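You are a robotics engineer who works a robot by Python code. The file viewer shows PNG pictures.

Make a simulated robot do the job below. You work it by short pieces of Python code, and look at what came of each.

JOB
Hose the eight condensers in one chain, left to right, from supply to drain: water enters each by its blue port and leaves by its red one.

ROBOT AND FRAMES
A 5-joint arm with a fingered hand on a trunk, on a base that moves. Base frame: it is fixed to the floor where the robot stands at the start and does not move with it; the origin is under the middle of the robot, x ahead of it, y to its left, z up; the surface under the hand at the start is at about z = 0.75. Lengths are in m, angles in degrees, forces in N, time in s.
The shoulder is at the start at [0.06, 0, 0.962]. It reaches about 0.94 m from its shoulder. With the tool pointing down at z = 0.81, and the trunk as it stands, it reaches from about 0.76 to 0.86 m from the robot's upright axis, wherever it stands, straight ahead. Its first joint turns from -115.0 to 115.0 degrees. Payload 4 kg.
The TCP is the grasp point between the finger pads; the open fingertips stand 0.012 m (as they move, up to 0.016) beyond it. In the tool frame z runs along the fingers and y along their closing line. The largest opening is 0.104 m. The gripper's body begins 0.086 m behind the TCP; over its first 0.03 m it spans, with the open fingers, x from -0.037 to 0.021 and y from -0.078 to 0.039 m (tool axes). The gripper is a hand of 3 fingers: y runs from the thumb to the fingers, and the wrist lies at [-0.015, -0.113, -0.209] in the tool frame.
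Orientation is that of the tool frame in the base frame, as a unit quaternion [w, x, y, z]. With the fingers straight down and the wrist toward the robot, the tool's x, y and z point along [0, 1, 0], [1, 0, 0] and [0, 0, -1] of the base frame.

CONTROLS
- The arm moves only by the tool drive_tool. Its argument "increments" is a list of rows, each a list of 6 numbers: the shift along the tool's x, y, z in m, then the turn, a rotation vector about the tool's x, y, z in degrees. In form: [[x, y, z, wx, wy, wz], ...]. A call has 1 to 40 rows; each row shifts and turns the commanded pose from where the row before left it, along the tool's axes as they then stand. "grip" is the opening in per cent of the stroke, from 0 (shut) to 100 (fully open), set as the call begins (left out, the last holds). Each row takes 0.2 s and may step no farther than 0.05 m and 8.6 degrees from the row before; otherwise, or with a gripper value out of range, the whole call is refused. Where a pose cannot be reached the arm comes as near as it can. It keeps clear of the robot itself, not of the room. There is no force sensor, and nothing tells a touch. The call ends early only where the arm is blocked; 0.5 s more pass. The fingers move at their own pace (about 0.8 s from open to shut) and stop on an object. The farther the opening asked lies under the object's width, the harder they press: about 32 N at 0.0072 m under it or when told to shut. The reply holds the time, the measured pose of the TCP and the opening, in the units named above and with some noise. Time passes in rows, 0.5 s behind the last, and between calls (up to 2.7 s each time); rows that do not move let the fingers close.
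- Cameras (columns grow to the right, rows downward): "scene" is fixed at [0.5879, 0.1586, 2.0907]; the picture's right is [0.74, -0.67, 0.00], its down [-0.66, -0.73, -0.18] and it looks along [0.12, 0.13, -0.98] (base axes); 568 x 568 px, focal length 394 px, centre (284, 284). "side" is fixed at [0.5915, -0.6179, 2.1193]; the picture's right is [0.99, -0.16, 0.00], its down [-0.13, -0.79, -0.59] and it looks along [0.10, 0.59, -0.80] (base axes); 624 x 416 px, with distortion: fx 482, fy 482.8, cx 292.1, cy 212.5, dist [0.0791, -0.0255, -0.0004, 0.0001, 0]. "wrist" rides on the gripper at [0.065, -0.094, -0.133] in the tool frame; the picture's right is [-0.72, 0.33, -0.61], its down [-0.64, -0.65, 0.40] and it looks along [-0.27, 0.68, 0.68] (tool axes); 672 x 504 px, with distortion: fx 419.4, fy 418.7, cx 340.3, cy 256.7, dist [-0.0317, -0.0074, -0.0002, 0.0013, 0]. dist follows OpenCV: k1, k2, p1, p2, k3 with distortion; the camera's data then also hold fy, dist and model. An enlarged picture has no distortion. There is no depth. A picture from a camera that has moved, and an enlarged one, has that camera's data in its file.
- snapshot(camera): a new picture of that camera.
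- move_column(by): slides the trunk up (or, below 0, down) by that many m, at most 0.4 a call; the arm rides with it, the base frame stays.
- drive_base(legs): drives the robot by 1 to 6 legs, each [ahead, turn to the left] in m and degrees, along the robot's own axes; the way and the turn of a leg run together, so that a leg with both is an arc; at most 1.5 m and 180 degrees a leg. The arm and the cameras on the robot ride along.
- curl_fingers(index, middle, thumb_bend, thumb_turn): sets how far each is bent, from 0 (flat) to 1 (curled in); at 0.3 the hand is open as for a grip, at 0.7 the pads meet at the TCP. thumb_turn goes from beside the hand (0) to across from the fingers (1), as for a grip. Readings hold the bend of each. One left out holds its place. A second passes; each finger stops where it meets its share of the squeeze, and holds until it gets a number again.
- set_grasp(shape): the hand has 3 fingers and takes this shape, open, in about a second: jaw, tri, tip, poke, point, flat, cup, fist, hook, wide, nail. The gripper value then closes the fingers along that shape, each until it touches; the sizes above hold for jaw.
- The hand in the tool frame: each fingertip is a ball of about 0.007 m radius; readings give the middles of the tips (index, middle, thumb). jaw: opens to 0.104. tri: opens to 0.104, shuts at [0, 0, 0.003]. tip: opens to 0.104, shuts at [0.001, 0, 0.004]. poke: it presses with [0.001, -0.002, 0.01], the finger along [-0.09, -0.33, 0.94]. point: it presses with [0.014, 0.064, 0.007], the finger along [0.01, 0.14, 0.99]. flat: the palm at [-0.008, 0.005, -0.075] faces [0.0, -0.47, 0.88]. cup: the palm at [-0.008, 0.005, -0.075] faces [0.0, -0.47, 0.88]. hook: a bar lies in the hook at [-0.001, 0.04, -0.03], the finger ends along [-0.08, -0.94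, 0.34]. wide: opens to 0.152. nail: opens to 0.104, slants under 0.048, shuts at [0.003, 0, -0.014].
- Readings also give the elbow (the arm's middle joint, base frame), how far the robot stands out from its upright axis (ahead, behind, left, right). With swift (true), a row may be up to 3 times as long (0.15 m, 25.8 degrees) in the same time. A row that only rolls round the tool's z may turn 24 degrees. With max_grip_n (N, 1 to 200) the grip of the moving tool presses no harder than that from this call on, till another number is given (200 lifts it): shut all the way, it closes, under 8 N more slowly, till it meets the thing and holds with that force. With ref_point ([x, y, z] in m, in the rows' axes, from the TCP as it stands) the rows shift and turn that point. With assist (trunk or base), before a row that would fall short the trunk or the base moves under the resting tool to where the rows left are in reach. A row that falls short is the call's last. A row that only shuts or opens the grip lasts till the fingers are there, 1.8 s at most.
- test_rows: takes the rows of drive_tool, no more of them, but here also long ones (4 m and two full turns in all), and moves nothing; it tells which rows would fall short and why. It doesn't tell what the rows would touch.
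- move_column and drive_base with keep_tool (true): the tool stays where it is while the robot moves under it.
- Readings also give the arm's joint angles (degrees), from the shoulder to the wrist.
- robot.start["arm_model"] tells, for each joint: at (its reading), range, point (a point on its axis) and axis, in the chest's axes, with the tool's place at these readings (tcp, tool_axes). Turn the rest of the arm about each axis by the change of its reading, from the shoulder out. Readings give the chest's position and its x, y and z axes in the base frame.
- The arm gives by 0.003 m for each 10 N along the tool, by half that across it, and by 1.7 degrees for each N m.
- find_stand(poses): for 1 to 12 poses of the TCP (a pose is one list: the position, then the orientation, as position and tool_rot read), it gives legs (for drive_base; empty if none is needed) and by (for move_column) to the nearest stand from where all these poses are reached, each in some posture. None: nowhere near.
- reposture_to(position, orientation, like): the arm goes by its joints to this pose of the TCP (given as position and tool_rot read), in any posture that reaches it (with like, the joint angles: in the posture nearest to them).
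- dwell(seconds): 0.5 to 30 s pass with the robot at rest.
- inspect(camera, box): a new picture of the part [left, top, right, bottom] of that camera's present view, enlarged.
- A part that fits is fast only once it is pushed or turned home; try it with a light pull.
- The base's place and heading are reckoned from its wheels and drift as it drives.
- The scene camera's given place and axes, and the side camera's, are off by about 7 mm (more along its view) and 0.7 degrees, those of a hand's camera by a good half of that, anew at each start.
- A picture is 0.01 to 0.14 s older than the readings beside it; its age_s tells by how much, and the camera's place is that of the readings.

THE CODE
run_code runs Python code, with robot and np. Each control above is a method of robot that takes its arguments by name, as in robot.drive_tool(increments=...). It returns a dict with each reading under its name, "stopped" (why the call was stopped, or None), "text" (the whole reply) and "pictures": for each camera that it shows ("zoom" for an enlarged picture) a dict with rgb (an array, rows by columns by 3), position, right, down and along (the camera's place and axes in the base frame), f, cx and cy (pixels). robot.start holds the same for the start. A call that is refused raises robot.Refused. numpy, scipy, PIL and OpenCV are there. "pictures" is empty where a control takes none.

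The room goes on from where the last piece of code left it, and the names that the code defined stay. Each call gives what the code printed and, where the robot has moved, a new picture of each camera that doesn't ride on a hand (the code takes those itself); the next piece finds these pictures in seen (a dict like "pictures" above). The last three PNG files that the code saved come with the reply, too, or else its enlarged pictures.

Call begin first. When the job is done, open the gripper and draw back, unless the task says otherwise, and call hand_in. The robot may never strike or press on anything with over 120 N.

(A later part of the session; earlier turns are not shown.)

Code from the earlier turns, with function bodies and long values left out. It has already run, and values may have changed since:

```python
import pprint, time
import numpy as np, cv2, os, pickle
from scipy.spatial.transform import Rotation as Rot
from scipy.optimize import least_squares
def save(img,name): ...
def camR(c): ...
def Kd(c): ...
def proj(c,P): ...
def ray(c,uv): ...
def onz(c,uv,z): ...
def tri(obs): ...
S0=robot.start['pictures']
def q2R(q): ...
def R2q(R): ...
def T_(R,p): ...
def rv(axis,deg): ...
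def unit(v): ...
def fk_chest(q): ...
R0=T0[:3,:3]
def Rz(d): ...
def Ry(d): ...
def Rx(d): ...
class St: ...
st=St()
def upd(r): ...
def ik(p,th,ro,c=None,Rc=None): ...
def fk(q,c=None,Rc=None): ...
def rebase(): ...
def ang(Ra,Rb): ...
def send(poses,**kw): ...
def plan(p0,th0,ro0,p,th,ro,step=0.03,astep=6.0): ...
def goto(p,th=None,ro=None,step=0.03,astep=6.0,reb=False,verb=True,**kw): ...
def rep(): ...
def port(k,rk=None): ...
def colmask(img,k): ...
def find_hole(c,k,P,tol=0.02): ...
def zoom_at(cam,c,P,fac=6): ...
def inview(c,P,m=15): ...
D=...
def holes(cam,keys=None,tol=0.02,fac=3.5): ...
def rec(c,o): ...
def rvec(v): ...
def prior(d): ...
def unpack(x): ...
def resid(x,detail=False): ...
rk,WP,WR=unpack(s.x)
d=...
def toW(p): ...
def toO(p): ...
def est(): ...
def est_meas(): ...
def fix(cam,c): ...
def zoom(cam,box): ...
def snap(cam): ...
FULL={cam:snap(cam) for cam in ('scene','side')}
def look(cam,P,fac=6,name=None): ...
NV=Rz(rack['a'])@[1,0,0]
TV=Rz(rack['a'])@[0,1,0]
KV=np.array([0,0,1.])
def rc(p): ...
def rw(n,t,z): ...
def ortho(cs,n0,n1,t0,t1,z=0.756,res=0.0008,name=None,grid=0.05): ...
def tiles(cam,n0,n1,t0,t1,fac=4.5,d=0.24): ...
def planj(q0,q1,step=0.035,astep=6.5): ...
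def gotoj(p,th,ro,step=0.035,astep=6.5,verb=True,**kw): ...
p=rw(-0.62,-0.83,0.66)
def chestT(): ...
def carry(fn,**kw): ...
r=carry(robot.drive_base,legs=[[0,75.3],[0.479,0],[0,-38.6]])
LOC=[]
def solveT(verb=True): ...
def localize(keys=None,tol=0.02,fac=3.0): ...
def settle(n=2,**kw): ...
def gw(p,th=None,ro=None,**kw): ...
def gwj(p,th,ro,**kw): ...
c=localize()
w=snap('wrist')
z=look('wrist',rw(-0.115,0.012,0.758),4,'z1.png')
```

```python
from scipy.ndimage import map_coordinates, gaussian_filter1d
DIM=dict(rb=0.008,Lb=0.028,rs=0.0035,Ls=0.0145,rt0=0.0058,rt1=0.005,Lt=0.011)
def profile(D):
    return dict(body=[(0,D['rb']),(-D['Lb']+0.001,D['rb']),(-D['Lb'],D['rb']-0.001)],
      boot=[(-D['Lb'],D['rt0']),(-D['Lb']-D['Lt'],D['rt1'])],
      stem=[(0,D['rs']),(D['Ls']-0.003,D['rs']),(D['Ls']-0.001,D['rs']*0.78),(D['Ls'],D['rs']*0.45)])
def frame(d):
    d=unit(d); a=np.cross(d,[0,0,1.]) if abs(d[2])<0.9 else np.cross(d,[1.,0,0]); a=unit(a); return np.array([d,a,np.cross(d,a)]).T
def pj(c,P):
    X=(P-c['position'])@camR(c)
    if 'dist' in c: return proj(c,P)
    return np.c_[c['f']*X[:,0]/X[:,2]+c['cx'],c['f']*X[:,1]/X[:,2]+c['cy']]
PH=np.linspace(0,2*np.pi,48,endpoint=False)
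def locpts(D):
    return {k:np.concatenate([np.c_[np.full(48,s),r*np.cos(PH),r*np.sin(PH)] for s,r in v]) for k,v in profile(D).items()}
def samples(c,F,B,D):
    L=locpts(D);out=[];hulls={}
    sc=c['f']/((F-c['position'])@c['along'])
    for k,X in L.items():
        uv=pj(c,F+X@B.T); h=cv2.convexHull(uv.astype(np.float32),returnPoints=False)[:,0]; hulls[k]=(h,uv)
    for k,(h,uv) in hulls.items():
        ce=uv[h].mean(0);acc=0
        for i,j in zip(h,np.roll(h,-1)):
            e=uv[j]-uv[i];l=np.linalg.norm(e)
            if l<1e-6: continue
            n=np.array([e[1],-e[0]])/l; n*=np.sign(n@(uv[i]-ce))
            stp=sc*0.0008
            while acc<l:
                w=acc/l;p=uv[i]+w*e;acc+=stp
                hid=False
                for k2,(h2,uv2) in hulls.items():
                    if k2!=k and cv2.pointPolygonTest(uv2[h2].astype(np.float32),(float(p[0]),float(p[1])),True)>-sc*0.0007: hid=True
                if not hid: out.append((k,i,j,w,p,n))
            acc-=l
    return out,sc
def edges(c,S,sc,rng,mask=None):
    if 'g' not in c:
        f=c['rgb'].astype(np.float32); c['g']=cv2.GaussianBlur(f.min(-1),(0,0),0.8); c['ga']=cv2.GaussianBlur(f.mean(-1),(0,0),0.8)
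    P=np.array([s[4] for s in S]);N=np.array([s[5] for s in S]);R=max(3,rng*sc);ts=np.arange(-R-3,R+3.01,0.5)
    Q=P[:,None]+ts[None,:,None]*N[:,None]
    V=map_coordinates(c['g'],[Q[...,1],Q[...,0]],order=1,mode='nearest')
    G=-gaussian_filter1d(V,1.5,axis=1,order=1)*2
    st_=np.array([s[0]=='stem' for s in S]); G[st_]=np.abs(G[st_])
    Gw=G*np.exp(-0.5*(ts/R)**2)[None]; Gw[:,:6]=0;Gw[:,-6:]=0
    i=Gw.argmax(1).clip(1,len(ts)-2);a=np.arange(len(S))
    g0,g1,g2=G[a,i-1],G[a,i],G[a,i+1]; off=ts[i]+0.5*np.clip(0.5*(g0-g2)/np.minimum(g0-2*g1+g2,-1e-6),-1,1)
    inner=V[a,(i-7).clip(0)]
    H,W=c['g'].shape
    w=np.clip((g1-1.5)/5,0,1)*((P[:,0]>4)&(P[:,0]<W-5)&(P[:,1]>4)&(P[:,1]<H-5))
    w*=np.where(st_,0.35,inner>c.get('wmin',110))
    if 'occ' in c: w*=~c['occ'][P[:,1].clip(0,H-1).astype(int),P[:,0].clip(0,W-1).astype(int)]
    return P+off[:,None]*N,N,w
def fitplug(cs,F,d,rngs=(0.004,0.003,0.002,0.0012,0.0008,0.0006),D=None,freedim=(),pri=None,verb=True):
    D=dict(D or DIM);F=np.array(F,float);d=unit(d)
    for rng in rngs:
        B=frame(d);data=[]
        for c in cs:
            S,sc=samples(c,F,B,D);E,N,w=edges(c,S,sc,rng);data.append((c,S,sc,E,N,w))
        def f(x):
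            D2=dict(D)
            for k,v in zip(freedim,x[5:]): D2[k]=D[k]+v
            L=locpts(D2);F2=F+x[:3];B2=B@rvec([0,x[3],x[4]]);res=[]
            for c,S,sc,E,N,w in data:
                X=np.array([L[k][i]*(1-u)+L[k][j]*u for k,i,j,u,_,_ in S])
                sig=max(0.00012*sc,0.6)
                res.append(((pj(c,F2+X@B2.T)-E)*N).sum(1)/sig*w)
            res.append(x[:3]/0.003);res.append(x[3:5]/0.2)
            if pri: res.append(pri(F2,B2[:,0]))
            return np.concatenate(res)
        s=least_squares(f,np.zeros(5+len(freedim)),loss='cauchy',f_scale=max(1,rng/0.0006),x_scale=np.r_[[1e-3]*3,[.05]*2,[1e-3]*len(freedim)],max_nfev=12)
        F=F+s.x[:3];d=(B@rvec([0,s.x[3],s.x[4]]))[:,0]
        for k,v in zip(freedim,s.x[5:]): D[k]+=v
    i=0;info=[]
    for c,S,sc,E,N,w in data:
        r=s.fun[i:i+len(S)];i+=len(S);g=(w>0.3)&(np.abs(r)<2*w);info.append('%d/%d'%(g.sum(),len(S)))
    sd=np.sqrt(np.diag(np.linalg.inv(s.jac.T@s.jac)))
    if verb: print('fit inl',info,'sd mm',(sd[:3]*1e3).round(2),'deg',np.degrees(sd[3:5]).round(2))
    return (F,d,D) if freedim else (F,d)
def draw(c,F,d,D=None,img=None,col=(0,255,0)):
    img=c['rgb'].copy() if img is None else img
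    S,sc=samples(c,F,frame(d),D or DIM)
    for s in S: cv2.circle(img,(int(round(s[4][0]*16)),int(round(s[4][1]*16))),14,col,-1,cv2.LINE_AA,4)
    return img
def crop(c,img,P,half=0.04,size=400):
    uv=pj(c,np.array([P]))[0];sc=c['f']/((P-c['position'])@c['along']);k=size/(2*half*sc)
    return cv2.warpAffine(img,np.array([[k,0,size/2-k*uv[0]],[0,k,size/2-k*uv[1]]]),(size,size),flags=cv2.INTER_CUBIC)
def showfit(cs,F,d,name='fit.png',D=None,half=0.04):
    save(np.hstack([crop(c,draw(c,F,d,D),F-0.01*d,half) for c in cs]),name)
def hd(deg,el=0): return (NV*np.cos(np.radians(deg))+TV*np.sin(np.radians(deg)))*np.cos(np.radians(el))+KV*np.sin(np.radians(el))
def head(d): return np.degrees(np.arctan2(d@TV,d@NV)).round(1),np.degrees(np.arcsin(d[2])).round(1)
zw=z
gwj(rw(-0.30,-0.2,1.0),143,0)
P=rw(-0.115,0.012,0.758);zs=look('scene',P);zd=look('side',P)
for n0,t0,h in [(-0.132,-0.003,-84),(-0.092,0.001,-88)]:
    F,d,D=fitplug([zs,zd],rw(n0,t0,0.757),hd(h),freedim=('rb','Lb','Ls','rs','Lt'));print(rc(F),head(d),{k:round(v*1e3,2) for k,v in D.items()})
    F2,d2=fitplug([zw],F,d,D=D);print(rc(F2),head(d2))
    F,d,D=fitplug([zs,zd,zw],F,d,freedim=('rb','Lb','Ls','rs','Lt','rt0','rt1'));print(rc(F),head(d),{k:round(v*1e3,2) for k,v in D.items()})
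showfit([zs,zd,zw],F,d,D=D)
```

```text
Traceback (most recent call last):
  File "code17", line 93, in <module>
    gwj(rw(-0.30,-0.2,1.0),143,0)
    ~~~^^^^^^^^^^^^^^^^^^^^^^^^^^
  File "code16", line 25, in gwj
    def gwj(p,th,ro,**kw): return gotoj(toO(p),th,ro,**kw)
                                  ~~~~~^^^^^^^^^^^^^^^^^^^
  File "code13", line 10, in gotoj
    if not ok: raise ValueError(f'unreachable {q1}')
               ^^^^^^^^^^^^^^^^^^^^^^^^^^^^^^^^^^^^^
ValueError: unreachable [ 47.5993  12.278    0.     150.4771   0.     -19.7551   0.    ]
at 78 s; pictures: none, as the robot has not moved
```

```python
gw(rw(-0.18,-0.25,1.0),143,0)
P=rw(-0.115,0.012,0.758);zs=look('scene',P);zd=look('side',P)
for n0,t0,h in [(-0.132,-0.003,-84),(-0.092,0.001,-88)]:
    F,d,D=fitplug([zs,zd],rw(n0,t0,0.757),hd(h),freedim=('rb','Lb','Ls','rs','Lt'));print(rc(F),head(d),{k:round(v*1e3,2) for k,v in D.items()})
    F2,d2=fitplug([zw],F,d,D=D);print(rc(F2),head(d2))
    F,d,D=fitplug([zs,zd,zw],F,d,freedim=('rb','Lb','Ls','rs','Lt','rt0','rt1'));print(rc(F),head(d),{k:round(v*1e3,2) for k,v in D.items()})
showfit([zs,zd,zw],F,d,D=D)
```

```text
t 80.6 p [0.653  0.4248 0.9974] err mm [ 1.8 -2.1 -2.8] fk [ 2.4 -0.5 -1.1] ang [-0.1  0.1  0.2] q [ 46.4  25.7 126.1  -8.9   0.1] gap 0.0154
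fit inl ['129/148', '61/129'] sd mm [0.14 0.3  0.61] deg [1.54 0.51]
[-0.1314  0.0009  0.7544] (np.float64(-82.3), np.float64(-6.5)) {'rb': np.float64(7.73), 'Lb': np.float64(23.99), 'rs': np.float64(0.01), 'Ls': np.float64(15.67), 'rt0': 5.8, 'rt1': 5.0, 'Lt': np.float64(9.54)}
fit inl ['81/146'] sd mm [0.28 0.11 0.46] deg [0.96 0.53]
[-0.136  -0.0018  0.7672] (np.float64(-84.1), np.float64(-0.5))
fit inl ['112/139', '54/118', '128/145'] sd mm [0.1  0.06 0.2 ] deg [0.55 0.28]
[-0.1323 -0.0038  0.7608] (np.float64(-84.5), np.float64(0.7)) {'rb': np.float64(7.96), 'Lb': np.float64(27.78), 'rs': np.float64(1.23), 'Ls': np.float64(11.68), 'rt0': np.float64(5.19), 'rt1': np.float64(4.56), 'Lt': np.float64(8.83)}
fit inl ['116/147', '102/123'] sd mm [0.13 0.29 0.51] deg [1.35 0.42]
[-0.0916  0.0022  0.7575] (np.float64(-86.0), np.float64(-0.6)) {'rb': np.float64(7.91), 'Lb': np.float64(25.75), 'rs': np.float64(1.91), 'Ls': np.float64(14.71), 'rt0': 5.8, 'rt1': 5.0, 'Lt': np.float64(9.68)}
fit inl ['85/148'] sd mm [0.33 0.14 0.44] deg [1.1 0.8]
[-0.0932  0.0006  0.7621] (np.float64(-83.7), np.float64(-2.8))
fit inl ['124/147', '93/121', '131/152'] sd mm [0.09 0.05 0.14] deg [0.39 0.27]
[-0.0921 -0.0003  0.7606] (np.float64(-86.1), np.float64(0.7)) {'rb': np.float64(7.95), 'Lb': np.float64(27.82), 'rs': np.float64(1.49), 'Ls': np.float64(13.94), 'rt0': np.float64(5.2), 'rt1': np.float64(4.56), 'Lt': np.float64(9.12)}
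at 81 s; pictures: scene, side, fit.png
```

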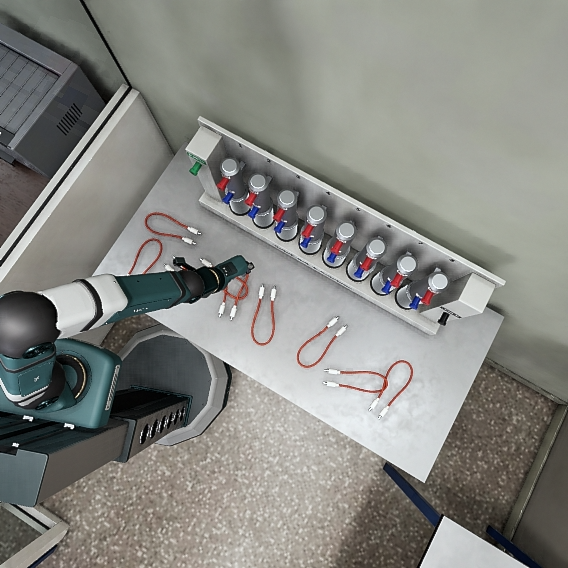

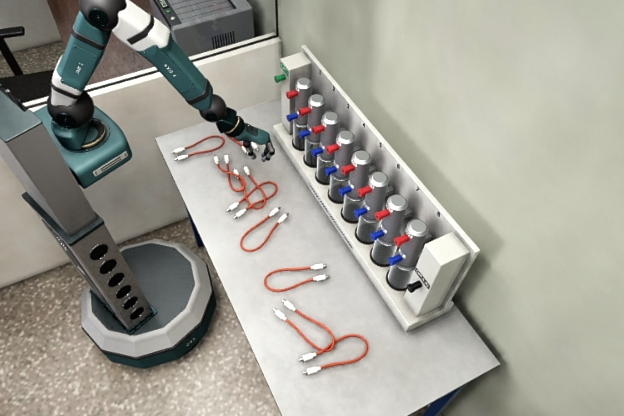

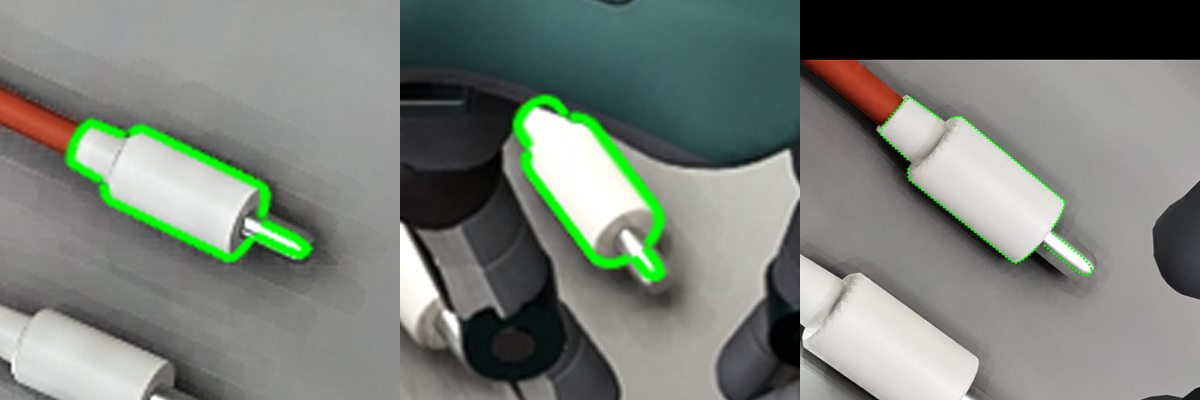

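```python
_edges0=edges
def edges(c,S,sc,rng,mask=None):
    E,N,w=_edges0(c,S,sc,rng)
    w=w*np.array([s[0]!='stem' for s in S]); return E,N,w
DIM.update(rt0=0.0052,rt1=0.0046,Lt=0.009,Ls=0.014)
def draw(c,F,d,D=None,img=None,col=(0,255,0)):
    img=c['rgb'].copy() if img is None else img
    S,sc=samples(c,F,frame(d),D or DIM)
    for s in S[::2]: img[int(np.clip(round(s[4][1]),0,img.shape[0]-1)),int(np.clip(round(s[4][0]),0,img.shape[1]-1))]=col
    return img
def showfit(cs,F,d,name='fit.png',D=None,half=0.04,size=400):
    ims=[]
    for c in cs:
        P=F-0.01*d; uv=pj(c,np.array([P]))[0];sc=c['f']/((P-c['position'])@c['along']);k=size/(2*half*sc)
        im=crop(c,c['rgb'],P,half,size)
        for s in samples(c,F,frame(d),D or DIM)[0][::2]:
            q=(s[4]-uv)*k+size/2; cv2.circle(im,(int(round(q[0])),int(round(q[1]))),1,(0,220,0),-1)
        ims.append(im)
    save(np.hstack(ims),name)
def nudge_est(g=0.35):
    pf,Rf=fk(st.q); m=(st.p*0.5+(pf-[0,0,0.0008])*0.5)
    st.cp=st.cp+g*(m-st.cp)
for i in range(3): nudge_est()
views=[]
for p,th,ro in [(rw(-0.14,-0.03,0.83),143,0),(rw(-0.12,0.06,0.84),175,-80),(rw(-0.13,-0.02,0.84),175,70)]:
    gw(p,th,ro);settle();nudge_est()
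    views.append(look('wrist',P,3.0))
gw(rw(-0.25,0.05,1.0),160,0)
zd=look('side',P)
for n0,t0,h in [(-0.132,-0.003,-84),(-0.092,0.001,-86)]:
    for v in views:
        F2,d2=fitplug([v],rw(n0,t0,0.759),hd(h));print('  single',rc(F2),head(d2))
    F,d,D=fitplug(views,rw(n0,t0,0.759),hd(h),freedim=('rb','Lb','Lt','rt0','rt1'));print(rc(F),head(d),{k:round(v*1e3,2) for k,v in D.items()})
    F2,d2=fitplug([zs,zd],F,d);print('  fixed',rc(F2),head(d2))
showfit(views,F,d,D=D);showfit([zs,zd],F2,d2,'fit2.png')
```

```text
t 83.2 p [0.6242 0.6488 0.8312] err mm [-0.8 -0.2  1. ] fk [-1.1  1.   2. ] ang [-0.1 -0.  -0.2] q [ 19.9  52.9 119.9 -29.9   0. ] gap 0.0154
t 87.1 p [0.6179 0.7421 0.8406] err mm [0.1 1.2 0.4] fk [0.4 2.5 1.3] ang [-0.1 -0.2  0.3] q [  4.7  57.6  91.7  25.4 -79.7] gap 0.0154
t 93.0 p [0.6301 0.6604 0.8407] err mm [-1.6 -1.1  0.5] fk [-1.  -0.3  1.3] ang [-0.   0.1  0.1] q [ 21.6  53.7 102.2  19.   70.1] gap 0.0154
t 96.4 p [0.4954 0.6933 1.001 ] err mm [-1.  -0.   0.8] fk [-0.2  0.4  0.5] ang [-0.1 -0.1 -0. ] q [  8.1  17.5 133.4   9.    0.1] gap 0.0154
fit inl ['117/156'] sd mm [0.24 0.08 0.49] deg [1.18 0.58]
  single [-0.1317 -0.0044  0.7586] (np.float64(-83.1), np.float64(-2.2))
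fit inl ['115/154'] sd mm [0.14 0.05 0.49] deg [1.19 0.33]
  single [-0.1306 -0.0044  0.7586] (np.float64(-83.8), np.float64(-1.2))
fit inl ['101/155'] sd mm [0.14 0.14 0.77] deg [2.18 0.46]
  single [-0.1307 -0.0037  0.7599] (np.float64(-83.1), np.float64(5.0))
fit inl ['120/157', '11/157', '109/160'] sd mm [0.02 0.03 0.05] deg [0.14 0.05]
[-0.1311 -0.0048  0.7576] (np.float64(-84.1), np.float64(0.1)) {'rb': np.float64(8.04), 'Lb': np.float64(28.11), 'rs': 3.5, 'Ls': 14.0, 'rt0': np.float64(5.26), 'rt1': np.float64(4.59), 'Lt': np.float64(9.47)}
fit inl ['103/148', '98/125'] sd mm [0.11 0.2  0.4 ] deg [0.76 0.3 ]
  fixed [-0.1319 -0.003   0.758 ] (np.float64(-84.2), np.float64(0.4))
fit inl ['112/154'] sd mm [0.36 0.16 0.55] deg [1.5  1.05]
  single [-0.0914 -0.0007  0.7586] (np.float64(-83.7), np.float64(-2.8))
fit inl ['114/154'] sd mm [0.23 0.09 0.52] deg [1.32 0.6 ]
  single [-0.0901 -0.0007  0.7583] (np.float64(-84.6), np.float64(-2.2))
fit inl ['106/156'] sd mm [0.04 0.09 0.38] deg [0.99 0.08]
  single [-0.0906 -0.001   0.7594] (np.float64(-85.5), np.float64(2.0))
fit inl ['114/159', '6/159', '122/162'] sd mm [0.02 0.03 0.05] deg [0.14 0.06]
[-0.0907 -0.0012  0.7578] (np.float64(-85.7), np.float64(0.1)) {'rb': np.float64(8.04), 'Lb': np.float64(28.1), 'rs': 3.5, 'Ls': 14.0, 'rt0': np.float64(5.25), 'rt1': np.float64(4.55), 'Lt': np.float64(10.0)}
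fit inl ['109/149', '97/124'] sd mm [0.14 0.24 0.46] deg [0.94 0.34]
  fixed [-0.0915  0.0005  0.7579] (np.float64(-85.5), np.float64(-0.3))
at 96 s; pictures: scene, side, fit.png, fit2.png
```

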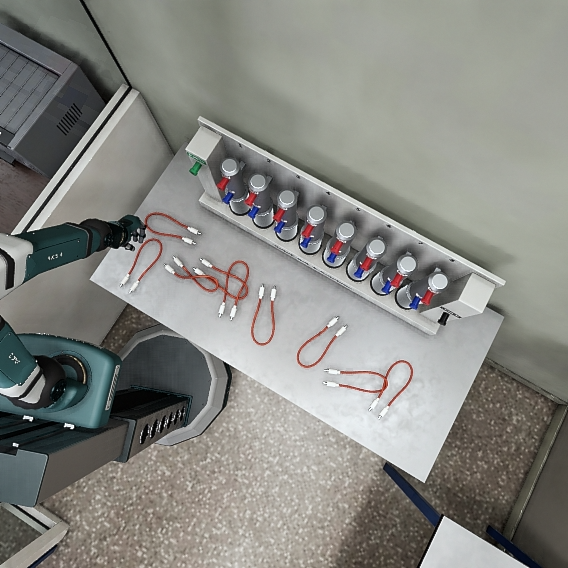

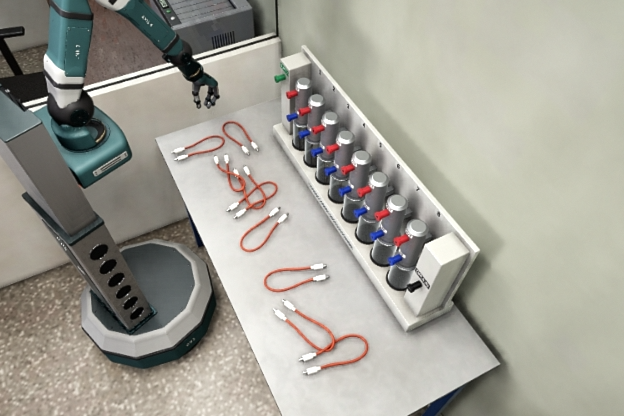

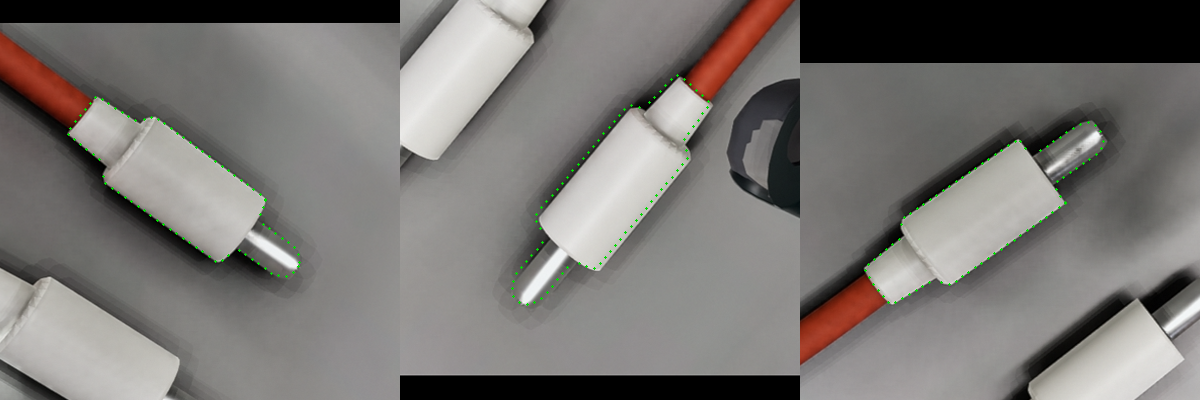

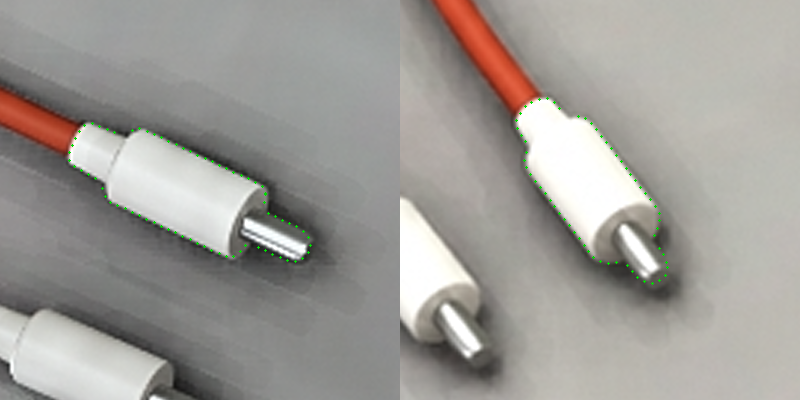

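```python
DIM.update(rb=0.008,Lb=0.028,rt0=0.00525,rt1=0.00455,Lt=0.0095,Ls=0.014)
def ikw(p,th,ro):
    R,q,ok=ik(toO(p),th,ro); return st.T[:3,:3]@R,q,ok
def grasp_angles(R,d,opt):
    dt=R.T@d
    return np.degrees(np.arcsin(dt[2])),np.degrees(np.arcsin(-R[2,1])),np.degrees(np.arctan2(dt[1],dt[0]*opt))   # beta,gamma,psi
def plan_grasp(F,d,opt,beta=0,psi=0,wb=1,wg=1.5,wp=1,x0=(143,0),gamma=0,verb=True,dz=0.0):
    s0=-0.0135 if opt>0 else -0.0182
    C=F+s0*d
    def f(x):
        R=ikw(C,x[0],x[1])[0]; b,g,p=grasp_angles(R,d,opt); return [wb*(b-beta),wg*(g-gamma),wp*(p-psi)]
    s=least_squares(f,x0,bounds=([90,-171],[240,171])); th,ro=s.x
    R=ikw(C,th,ro)[0]; p=C-R@[0,0,0.0035]
    tips=np.array([[0.0064,0.0145,0.0035],[-0.011,0.0145,0.0035],[0,-0.0152,0.003],[0.0064,0.021,0.0043],[-0.011,0.021,0.0043],[0,-0.021,0.004]])
    low=(p+tips@R.T)[:,2].min(); p[2]+=max(0,0.7573-low)+dz
    R,q,ok=ikw(p,th,ro); b,g,ps=grasp_angles(R,d,opt)
    tau=np.degrees(np.arcsin((R.T@d)@R0[2]))
    if verb: print('grasp th %.1f ro %.1f beta %.1f gamma %.1f psi %.1f tau %.1f'%(th,ro,b,g,ps,tau),'ok',ok,q[[0,1,3,5]].round(0),'tip heights',((p+tips[:3]@R.T)[:,2]-0.75).round(4))
    return p,th,ro
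F=rw(-0.1313,-0.0042,0.758);d=hd(-84.1)
gp,gth,gro=plan_grasp(F,d,-1,beta=2)
gw(gp+[0,0,0.05],gth,gro,grip=27);settle();nudge_est()
gw(gp+[0,0,0.018],step=0.01);settle();nudge_est()
z=look('wrist',F-0.014*d,3.5)
F,d=fitplug([z],F,d,pri=lambda F,d:np.array([(F[2]-0.758)/0.0002,d[2]/0.003]));print(rc(F),head(d))
showfit([z],F,d,half=0.05,size=500)
print(st.tips)
```

```text
grasp th 143.0 ro -1.6 beta 1.0 gamma -0.0 psi -0.7 tau 0.3 ok True [ 15.  65. 111. -33.] tip heights [0.0081 0.0084 0.0087]
t 98.6 p [0.6177 0.6906 0.8121] err mm [-1.  -2.5  0.2] fk [-0.4 -1.4  1.2] ang [ 0.1 -0.2 -0.2] q [ 15.   56.5 116.3 -29.9  -2. ] gap 0.0275
t 100.4 p [0.6179 0.693  0.7798] err mm [-0.8 -0.1 -0.1] fk [-0.3  0.7  0.6] ang [-0.  -0.1 -0.3] q [ 14.8  62.  112.9 -32.   -1.8] gap 0.0275
fit inl ['77/146'] sd mm [0.23 0.06 0.28] deg [0.17 0.16]
[-0.1308 -0.0049  0.7584] (np.float64(-84.2), np.float64(0.0))
[[ 0.0055  0.0209  0.0031]
 [-0.0112  0.0212  0.0042]
 [-0.0004 -0.0217  0.0035]]
at 101 s; pictures: scene, side, fit.png
```

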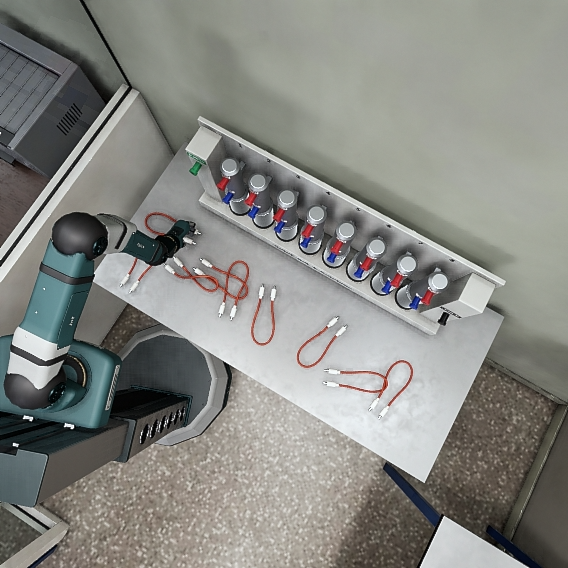

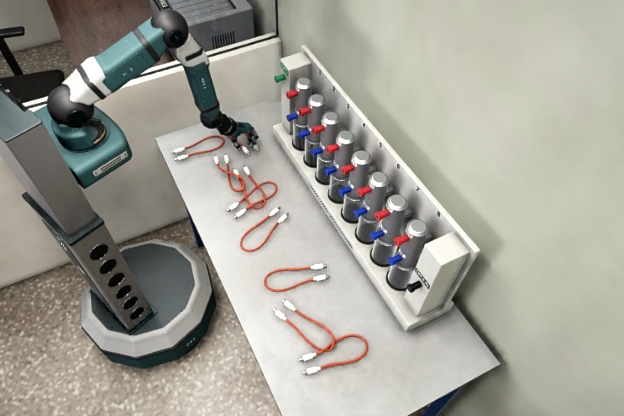

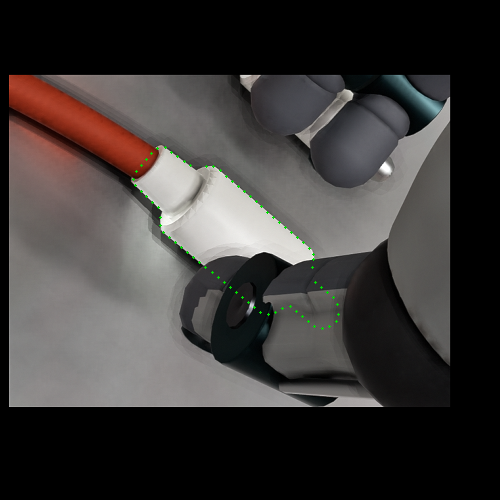

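```python
gp,gth,gro=plan_grasp(F,d,-1,beta=2,dz=-0.0005)
gw(gp,gth,gro,step=0.005);settle();rep()
settle(1,grip=0,max_grip_n=15);settle(3);rep();print(st.tips,st.r['bend'])
z=look('wrist',toW(st.cp),3.0,'z1.png')
settle(1,grip=0,max_grip_n=32);settle(3);rep();print(st.tips,st.r['bend'])
z=look('wrist',toW(st.cp),3.0,'z2.png')
look('side',toW(st.cp),8,'z3.png');
```

```text
grasp th 143.0 ro -1.6 beta 0.9 gamma -0.0 psi -0.7 tau 0.3 ok True [ 15.  65. 111. -33.] tip heights [0.0078 0.0081 0.0084]
t 102.1 p [0.6205 0.6933 0.7663] err mm [1.1 0.7 4.7] fk [0.4 0.6 2.7] ang [-0.9  0.  -0.1] q [ 14.9  64.8 111.1 -33.7  -1.5] gap 0.0275
t 102.7 p [0.6202 0.6932 0.7663] err mm [0.8 0.6 4.7] fk [0.3 0.6 3.1] ang [-1.1  0.  -0.1] q [ 14.9  64.8 111.2 -34.   -1.5] gap 0.027
t 104.6 p [0.6202 0.6944 0.7615] err mm [ 0.8  1.8 -0.1] fk [0.4 1.  1. ] ang [-0.2  0.1  0.1] q [ 14.9  65.  110.7 -32.9  -1.3] gap 0.0098
[[ 0.0051  0.0118  0.0039]
 [-0.0107  0.0111  0.0034]
 [ 0.0006 -0.0138  0.003 ]] [0.67, 0.67, 0.65, 1.0]
t 105.9 p [0.62   0.6945 0.7614] err mm [ 0.6  1.9 -0.2] fk [0.8 1.  1.2] ang [-0.2  0.1  0.1] q [ 14.9  65.  110.7 -33.   -1.3] gap 0.007
[[ 0.0051  0.0118  0.0039]
 [-0.0126  0.0103  0.0032]
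 [ 0.0002 -0.0127  0.0024]] [0.68, 0.68, 0.66, 1.0]
at 106 s; pictures: scene, side, z1.png, z2.png, z3.png
```

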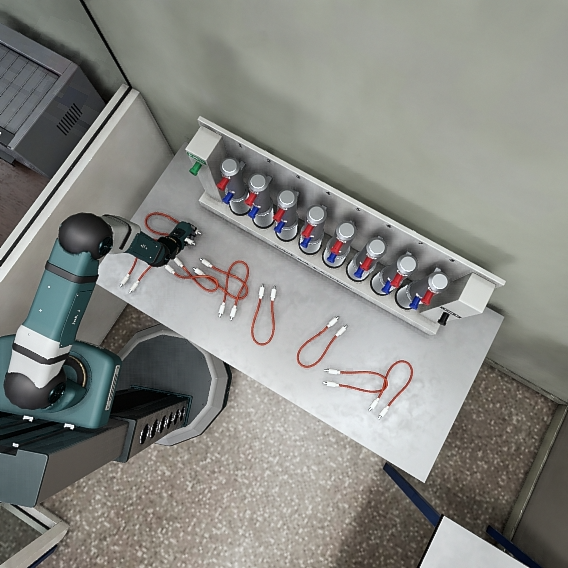

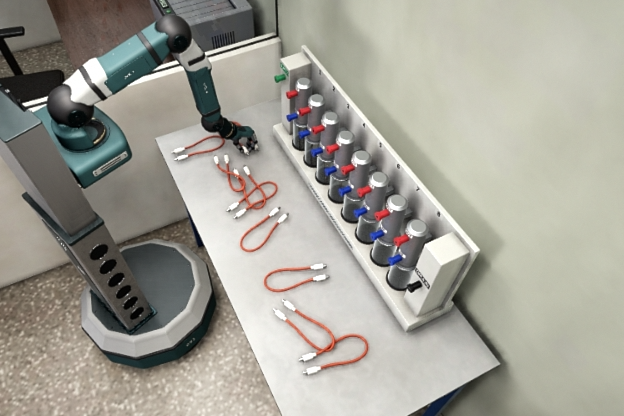

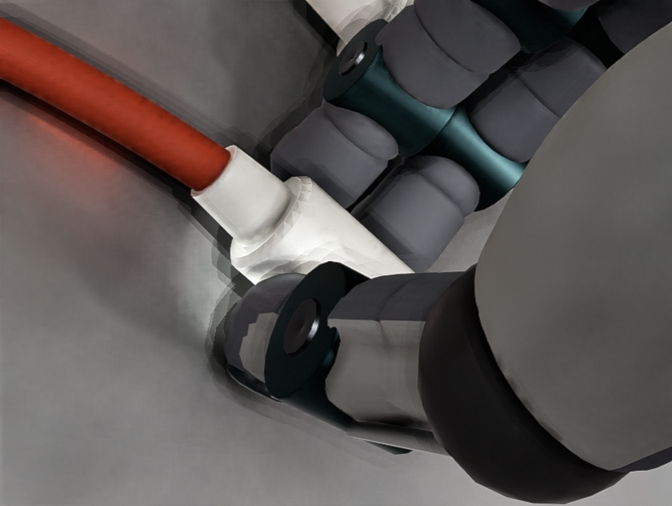

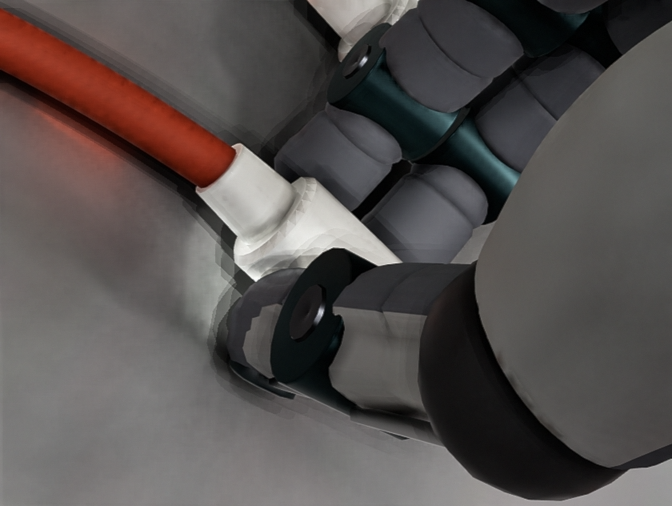

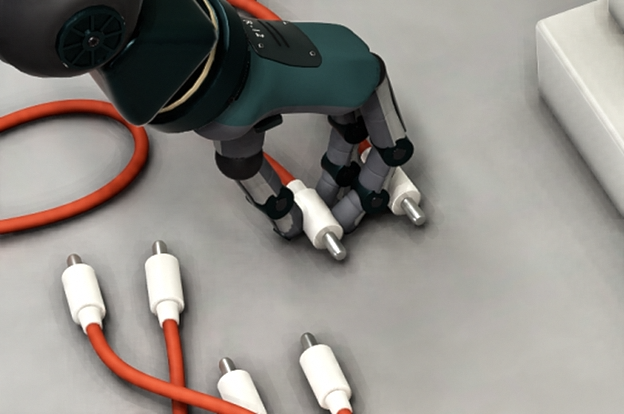

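```python
def tool_now():
    c=fix('wrist',S0['wrist']); return c['tool']
def inhand(Ft,dt,cams=('wrist',),name='fit.png',rngs=(0.005,0.004,0.003,0.002,0.0012,0.0008,0.0006),pri=None):
    p,R=tool_now(); F=p+R@Ft; d=R@dt
    cs=[look(c,F-0.012*d,3.2 if c=='wrist' else 7) for c in cams]
    F,d=fitplug(cs,F,d,rngs=rngs,pri=pri); 
    if name: showfit(cs,F,d,name)
    Ft,dt=R.T@(F-p),R.T@d
    print('in hand F',(Ft*1e3).round(1),'d',dt.round(3),'beta %.1f psi %.1f tau %.1f'%(np.degrees(np.arcsin(dt[2])),np.degrees(np.arcsin(dt[1])),np.degrees(np.arcsin(dt@R0[2]))),'world',rc(F),head(d))
    st.cs=cs
    return Ft,dt
Ft,dt=inhand(np.array([-0.018,0,-0.002]),np.array([-1.,0,0]),('wrist','side'))
gw(gp+[0,0,0.04],step=0.008);settle();rep()
Ft,dt=inhand(Ft,dt,('wrist','side'),'fit2.png')
upd(robot.dwell(seconds=5));rep()
Ft,dt=inhand(Ft,dt,('wrist','side'),'fit3.png')
```

```text
fit inl ['49/146', '67/124'] sd mm [0.12 0.1  0.19] deg [0.45 0.31]
in hand F [-19.1  -4.2   2.2] d [-0.997 -0.072  0.017] beta 1.0 psi -4.1 tau -1.7 world [-0.1339 -0.0054  0.7598] (np.float64(-87.7), np.float64(-0.1))
t 107.5 p [0.6199 0.693  0.8009] err mm [ 0.5  0.4 -0.7] fk [ 0.6  1.  -0.3] ang [-0.2  0.1  0.1] q [ 14.9  58.5 114.8 -30.5  -1.3] gap 0.007
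t 108.1 p [0.62   0.6931 0.8006] err mm [ 0.6  0.5 -1. ] fk [ 0.7  1.  -0.3] ang [-0.2  0.1  0.1] q [ 14.9  58.5 114.8 -30.5  -1.3] gap 0.007
fit inl ['53/154', '53/101'] sd mm [0.22 0.1  0.28] deg [0.68 0.46]
in hand F [-19.5  -3.6   1.3] d [-0.966 -0.175 -0.193] beta -11.1 psi -10.1 tau -15.0 world [-0.1334 -0.0062  0.7999] (np.float64(-93.9), np.float64(11.9))
t 113.2 p [0.62   0.6931 0.8006] err mm [ 0.6  0.5 -1. ] fk [ 0.7  1.  -0.3] ang [-0.2  0.1  0.1] q [ 14.9  58.5 114.8 -30.5  -1.3] gap 0.0063
fit inl ['48/154', '54/98'] sd mm [0.22 0.11 0.3 ] deg [0.73 0.5 ]
in hand F [-20.6  -3.    0.9] d [-0.963 -0.139 -0.231] beta -13.3 psi -8.0 tau -15.5 world [-0.1327 -0.0072  0.8003] (np.float64(-91.8), np.float64(14.1))
at 113 s; pictures: scene, side, fit.png, fit2.png, fit3.png
```

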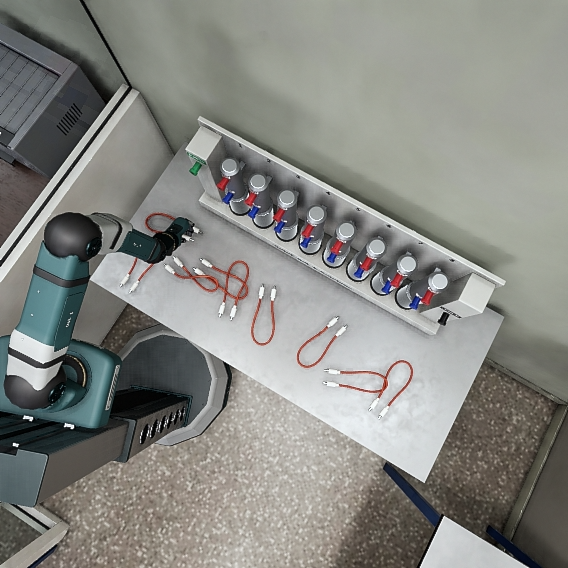

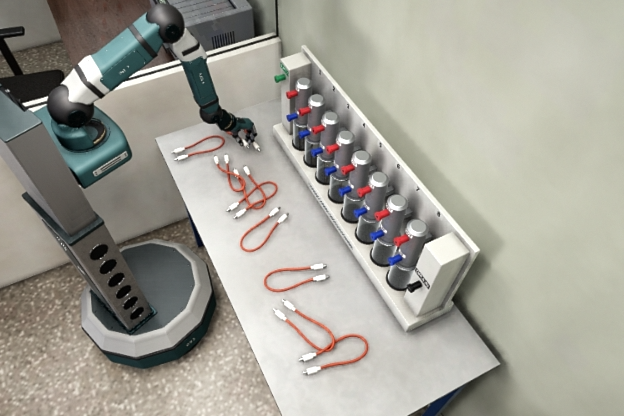

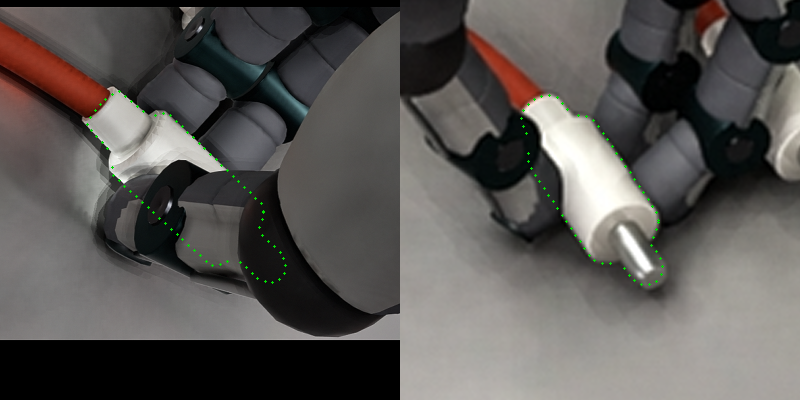

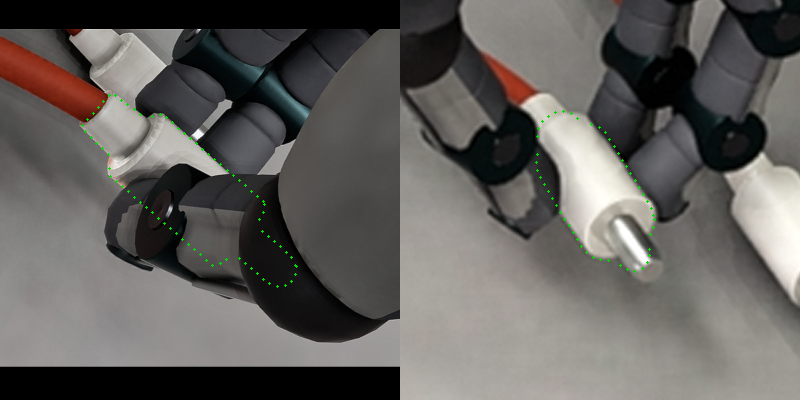

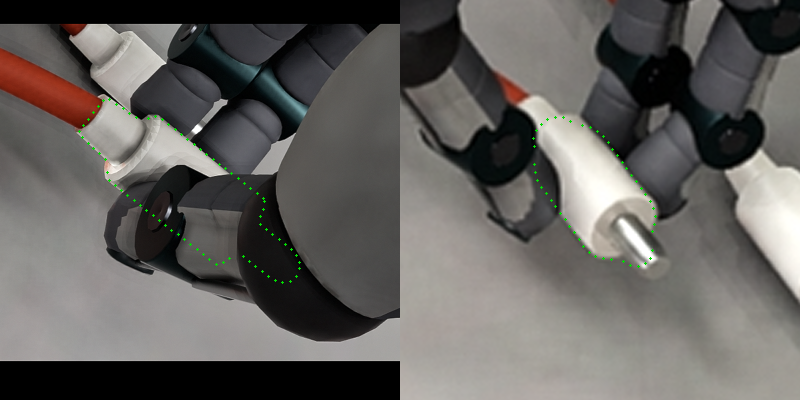

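```python
def fitplug(cs,F,d,rngs=(0.004,0.003,0.002,0.0012,0.0008,0.0006),D=None,pri=None,verb=True,offs=None):
    """each camera may be shifted across its view; offs = sigma (m) per camera (0: fixed)"""
    D=dict(D or DIM);F=np.array(F,float);d=unit(d);L=locpts(D)
    offs=[0.0]*len(cs) if offs is None else offs
    for c in cs: c.setdefault('pos0',c['position'].copy()); c['position']=c['pos0'].copy()
    O=np.zeros((len(cs),2))
    for rng in rngs:
        B=frame(d);data=[]
        for c in cs:
            S,sc=samples(c,F,B,D);E,N,w=edges(c,S,sc,rng)
            data.append((c,np.array([L[k][i]*(1-u)+L[k][j]*u for k,i,j,u,_,_ in S]),sc,E,N,w))
        def f(x):
            F2=F+x[:3];B2=B@rvec([0,x[3],x[4]]);res=[];ex=[]
            for i,(c,X,sc,E,N,w) in enumerate(data):
                o=x[5+2*i:7+2*i]; sig=max(0.00012*sc,0.6)
                res.append(((pj(c,F2+X@B2.T-o[0]*c['right']-o[1]*c['down'])-E)*N).sum(1)/sig*w)
                ex.append((O[i]+o)/max(offs[i],1e-6))
            r=np.concatenate(res);fs=max(1,rng/0.0006)
            r=np.sign(r)*fs*np.sqrt(np.log1p((r/fs)**2))*0.6
            return np.concatenate([r,x[:3]/0.003,x[3:5]/0.2]+ex+([pri(F2,B2[:,0])] if pri else []))
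        s=least_squares(f,np.zeros(5+2*len(cs)),x_scale=np.r_[[1e-3]*3,[.05]*2,[1e-3]*2*len(cs)],diff_step=None,max_nfev=15)
        F=F+s.x[:3];d=(B@rvec([0,s.x[3],s.x[4]]))[:,0];O+=s.x[5:].reshape(-1,2)
        for i,c in enumerate(cs): c['position']=c['pos0']+O[i,0]*c['right']+O[i,1]*c['down']
    i=0;info=[];tot=0
    for c,X,sc,E,N,w in data:
        r=s.fun[i:i+len(X)];i+=len(X);g=(w>0.3)&(np.abs(r)<0.7*w);info.append('%d/%d'%(g.sum(),len(X)));tot+=g.sum()
    sd=np.sqrt(np.diag(np.linalg.inv(s.jac.T@s.jac))); st.inl=tot
    if verb: print('fit inl',info,'sd mm',(sd[:3]*1e3).round(2),'deg',np.degrees(sd[3:5]).round(2),'offs',(O*1e3).round(1).tolist())
    return F,d
def inhand(Ft,dt,cams=('wrist',),name='fit.png',rngs=(0.004,0.003,0.003,0.002,0.002,0.0012,0.0008,0.0006),pri=None,cs=None):
    p,R=tool_now(); F=p+R@Ft; d=R@dt
    cs=cs or [look(c,F-0.012*d,3.2 if c=='wrist' else 7) for c in cams]
    F,d=fitplug(cs,F,d,rngs=rngs,pri=pri,offs=[0 if c['name']=='wrist' else 0.0012 for c in cs]); 
    if name: showfit(cs,F,d,name)
    Ft,dt=R.T@(F-p),R.T@d
    print('in hand F',(Ft*1e3).round(1),'d',dt.round(3),'beta %.1f psi %.1f tau %.1f'%(np.degrees(np.arcsin(dt[2])),np.degrees(np.arcsin(dt[1])),np.degrees(np.arcsin(dt@R0[2]))),'world',rc(F),head(d))
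    st.cs=cs
    return Ft,dt
Ft,dt=inhand(np.array([-0.019,-0.002,0.001]),np.array([-1.,0,0]),cs=st.cs)
settle(1,max_grip_n=15,grip=0)
gw(rw(-0.16,0.0,0.95),143,0,step=0.02);settle();rep()
Ft,dt=inhand(Ft,dt,('wrist','side','scene'),'fit2.png')
look('side',rw(-0.14,0.04,0.86),3.5,'z1.png');
```

```text
fit inl ['51/154', '45/99'] sd mm [0.6  0.12 0.66] deg [0.65 0.51] offs [[0.0, 0.0], [-1.8, -0.6]]
in hand F [-20.   -4.6  -0.7] d [-0.961 -0.157 -0.23 ] beta -13.3 psi -9.0 tau -16.1 world [-0.1344 -0.0067  0.8019] (np.float64(-92.9), np.float64(14.1))
t 116.0 p [0.5973 0.6721 0.9498] err mm [ 0.2  0.2 -0.4] fk [-0.4  0.5 -0.3] ang [-0.1 -0.  -0.3] q [ 16.3  31.4 130.  -18.6  -0.2] gap 0.0076
t 116.5 p [0.5974 0.6724 0.9493] err mm [ 0.3  0.5 -0.9] fk [ 0.1  0.5 -0.7] ang [-0.1 -0.  -0.3] q [ 16.3  31.5 129.9 -18.6  -0.2] gap 0.0079
fit inl ['42/152', '38/101', '35/136'] sd mm [0.63 0.12 0.73] deg [0.7  0.46] offs [[0.0, 0.0], [1.8, 0.8], [-2.5, -1.6]]
in hand F [-19.4  -3.5   1.3] d [-0.972 -0.117 -0.202] beta -11.7 psi -6.7 tau -13.4 world [-0.1619 -0.0193  0.9482] (np.float64(-92.8), np.float64(11.7))
at 119 s; pictures: scene, side, fit.png, fit2.png, z1.png
```

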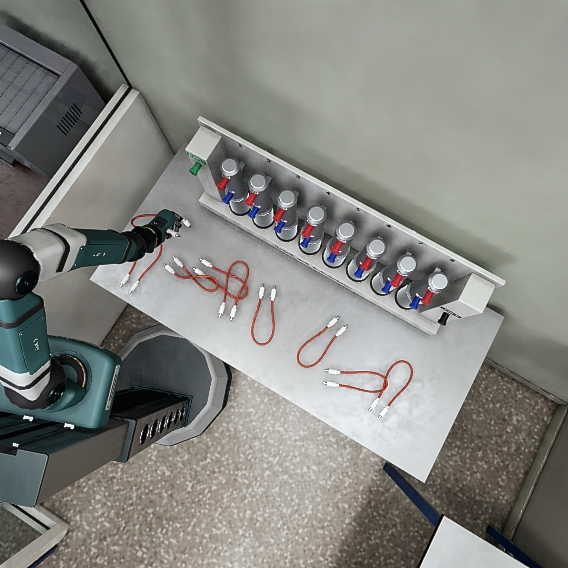

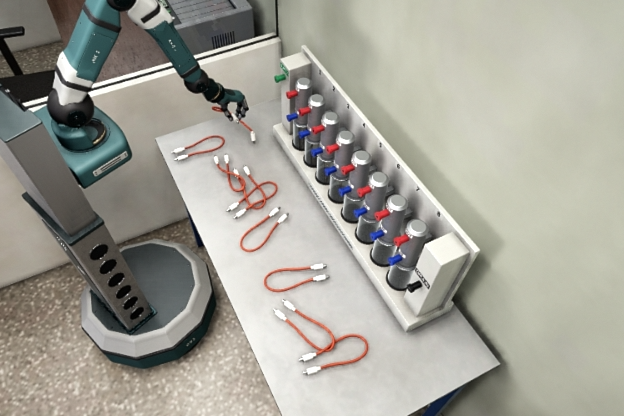

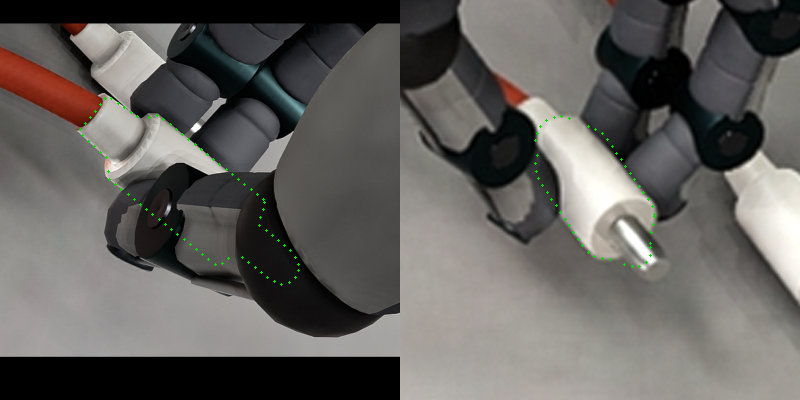

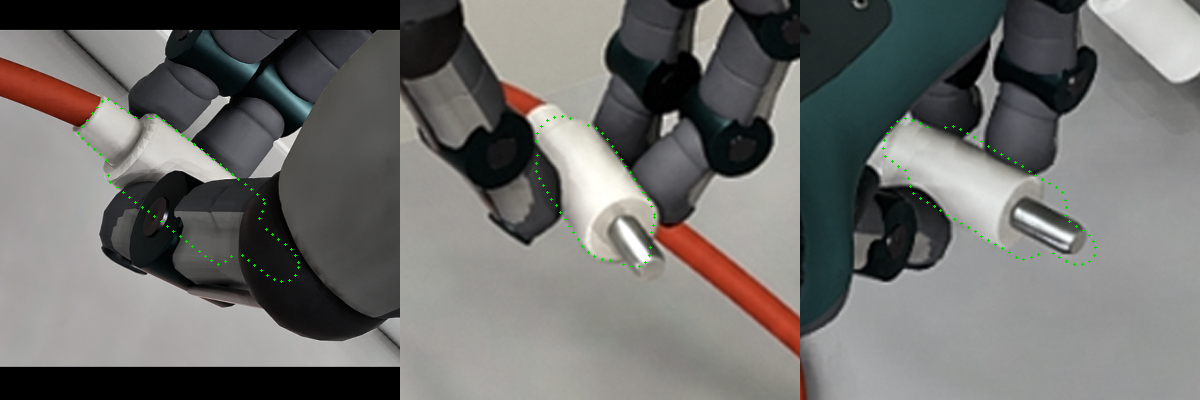

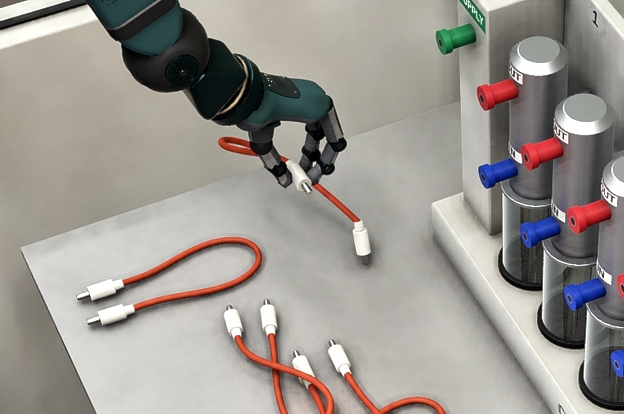

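```python
p,R=tool_now(); Pc=p+R@(Ft-0.01*dt)
def cuv(c,P,xy,half=0.04,size=400):
    uv=pj(c,np.array([P]))[0];sc=c['f']/((P-c['position'])@c['along']);k=size/(2*half*sc); return uv+(np.array(xy)-size/2)/k
cw,cd,cs_=st.cs
ob=lambda c,xy:(dict(c,position=c['pos0']),cuv(c,Pc,xy))
tip=tri([ob(cd,(254,270)),ob(cs_,(280,241))]); fc=tri([ob(cd,(223,226)),ob(cs_,(220,212))]); be=tri([ob(cw,(88,113)),ob(cd,(136,110))])
for nm,(P,e) in (('tip',tip),('face',fc),('bootend',be)): print(nm,(R.T@(P-p)*1e3).round(1),np.round(np.array(e)*1e3,1))
d0=unit(tip[0]-be[0]); print(R.T@d0,np.linalg.norm(tip[0]-be[0]))
t0=time.time()
Ft,dt=inhand(R.T@(fc[0]-p),R.T@d0,cs=st.cs,rngs=(0.002,0.0015,0.0012,0.0008,0.0006));print(time.time()-t0)
print(st.tips)
save(cw['rgb'],'z1.png')
```

```text
tip [-31.2  -3.1   3.4] [0. 0.]
face [-18.   -3.3   2.2] [0. 0.]
bootend [20.6 -3.7  1.8] [0.4 0.4]
[-0.9994  0.0117  0.0314] 0.051795124515428705
fit inl ['41/148', '60/113', '29/144'] sd mm [0.62 0.13 0.73] deg [0.64 0.43] offs [[-0.0, 0.0], [0.0, -0.4], [0.5, -0.1]]
in hand F [-18.9  -4.    0.9] d [-0.998 -0.022 -0.067] beta -3.8 psi -1.3 tau -3.8 world [-0.1624 -0.0188  0.9486] (np.float64(-87.2), np.float64(3.9))
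1.175060749053955
[[ 0.0055  0.01    0.0034]
 [-0.0112  0.011   0.0044]
 [-0.0008 -0.0154  0.0035]]
at 119 s; pictures: fit.png, z1.png
```

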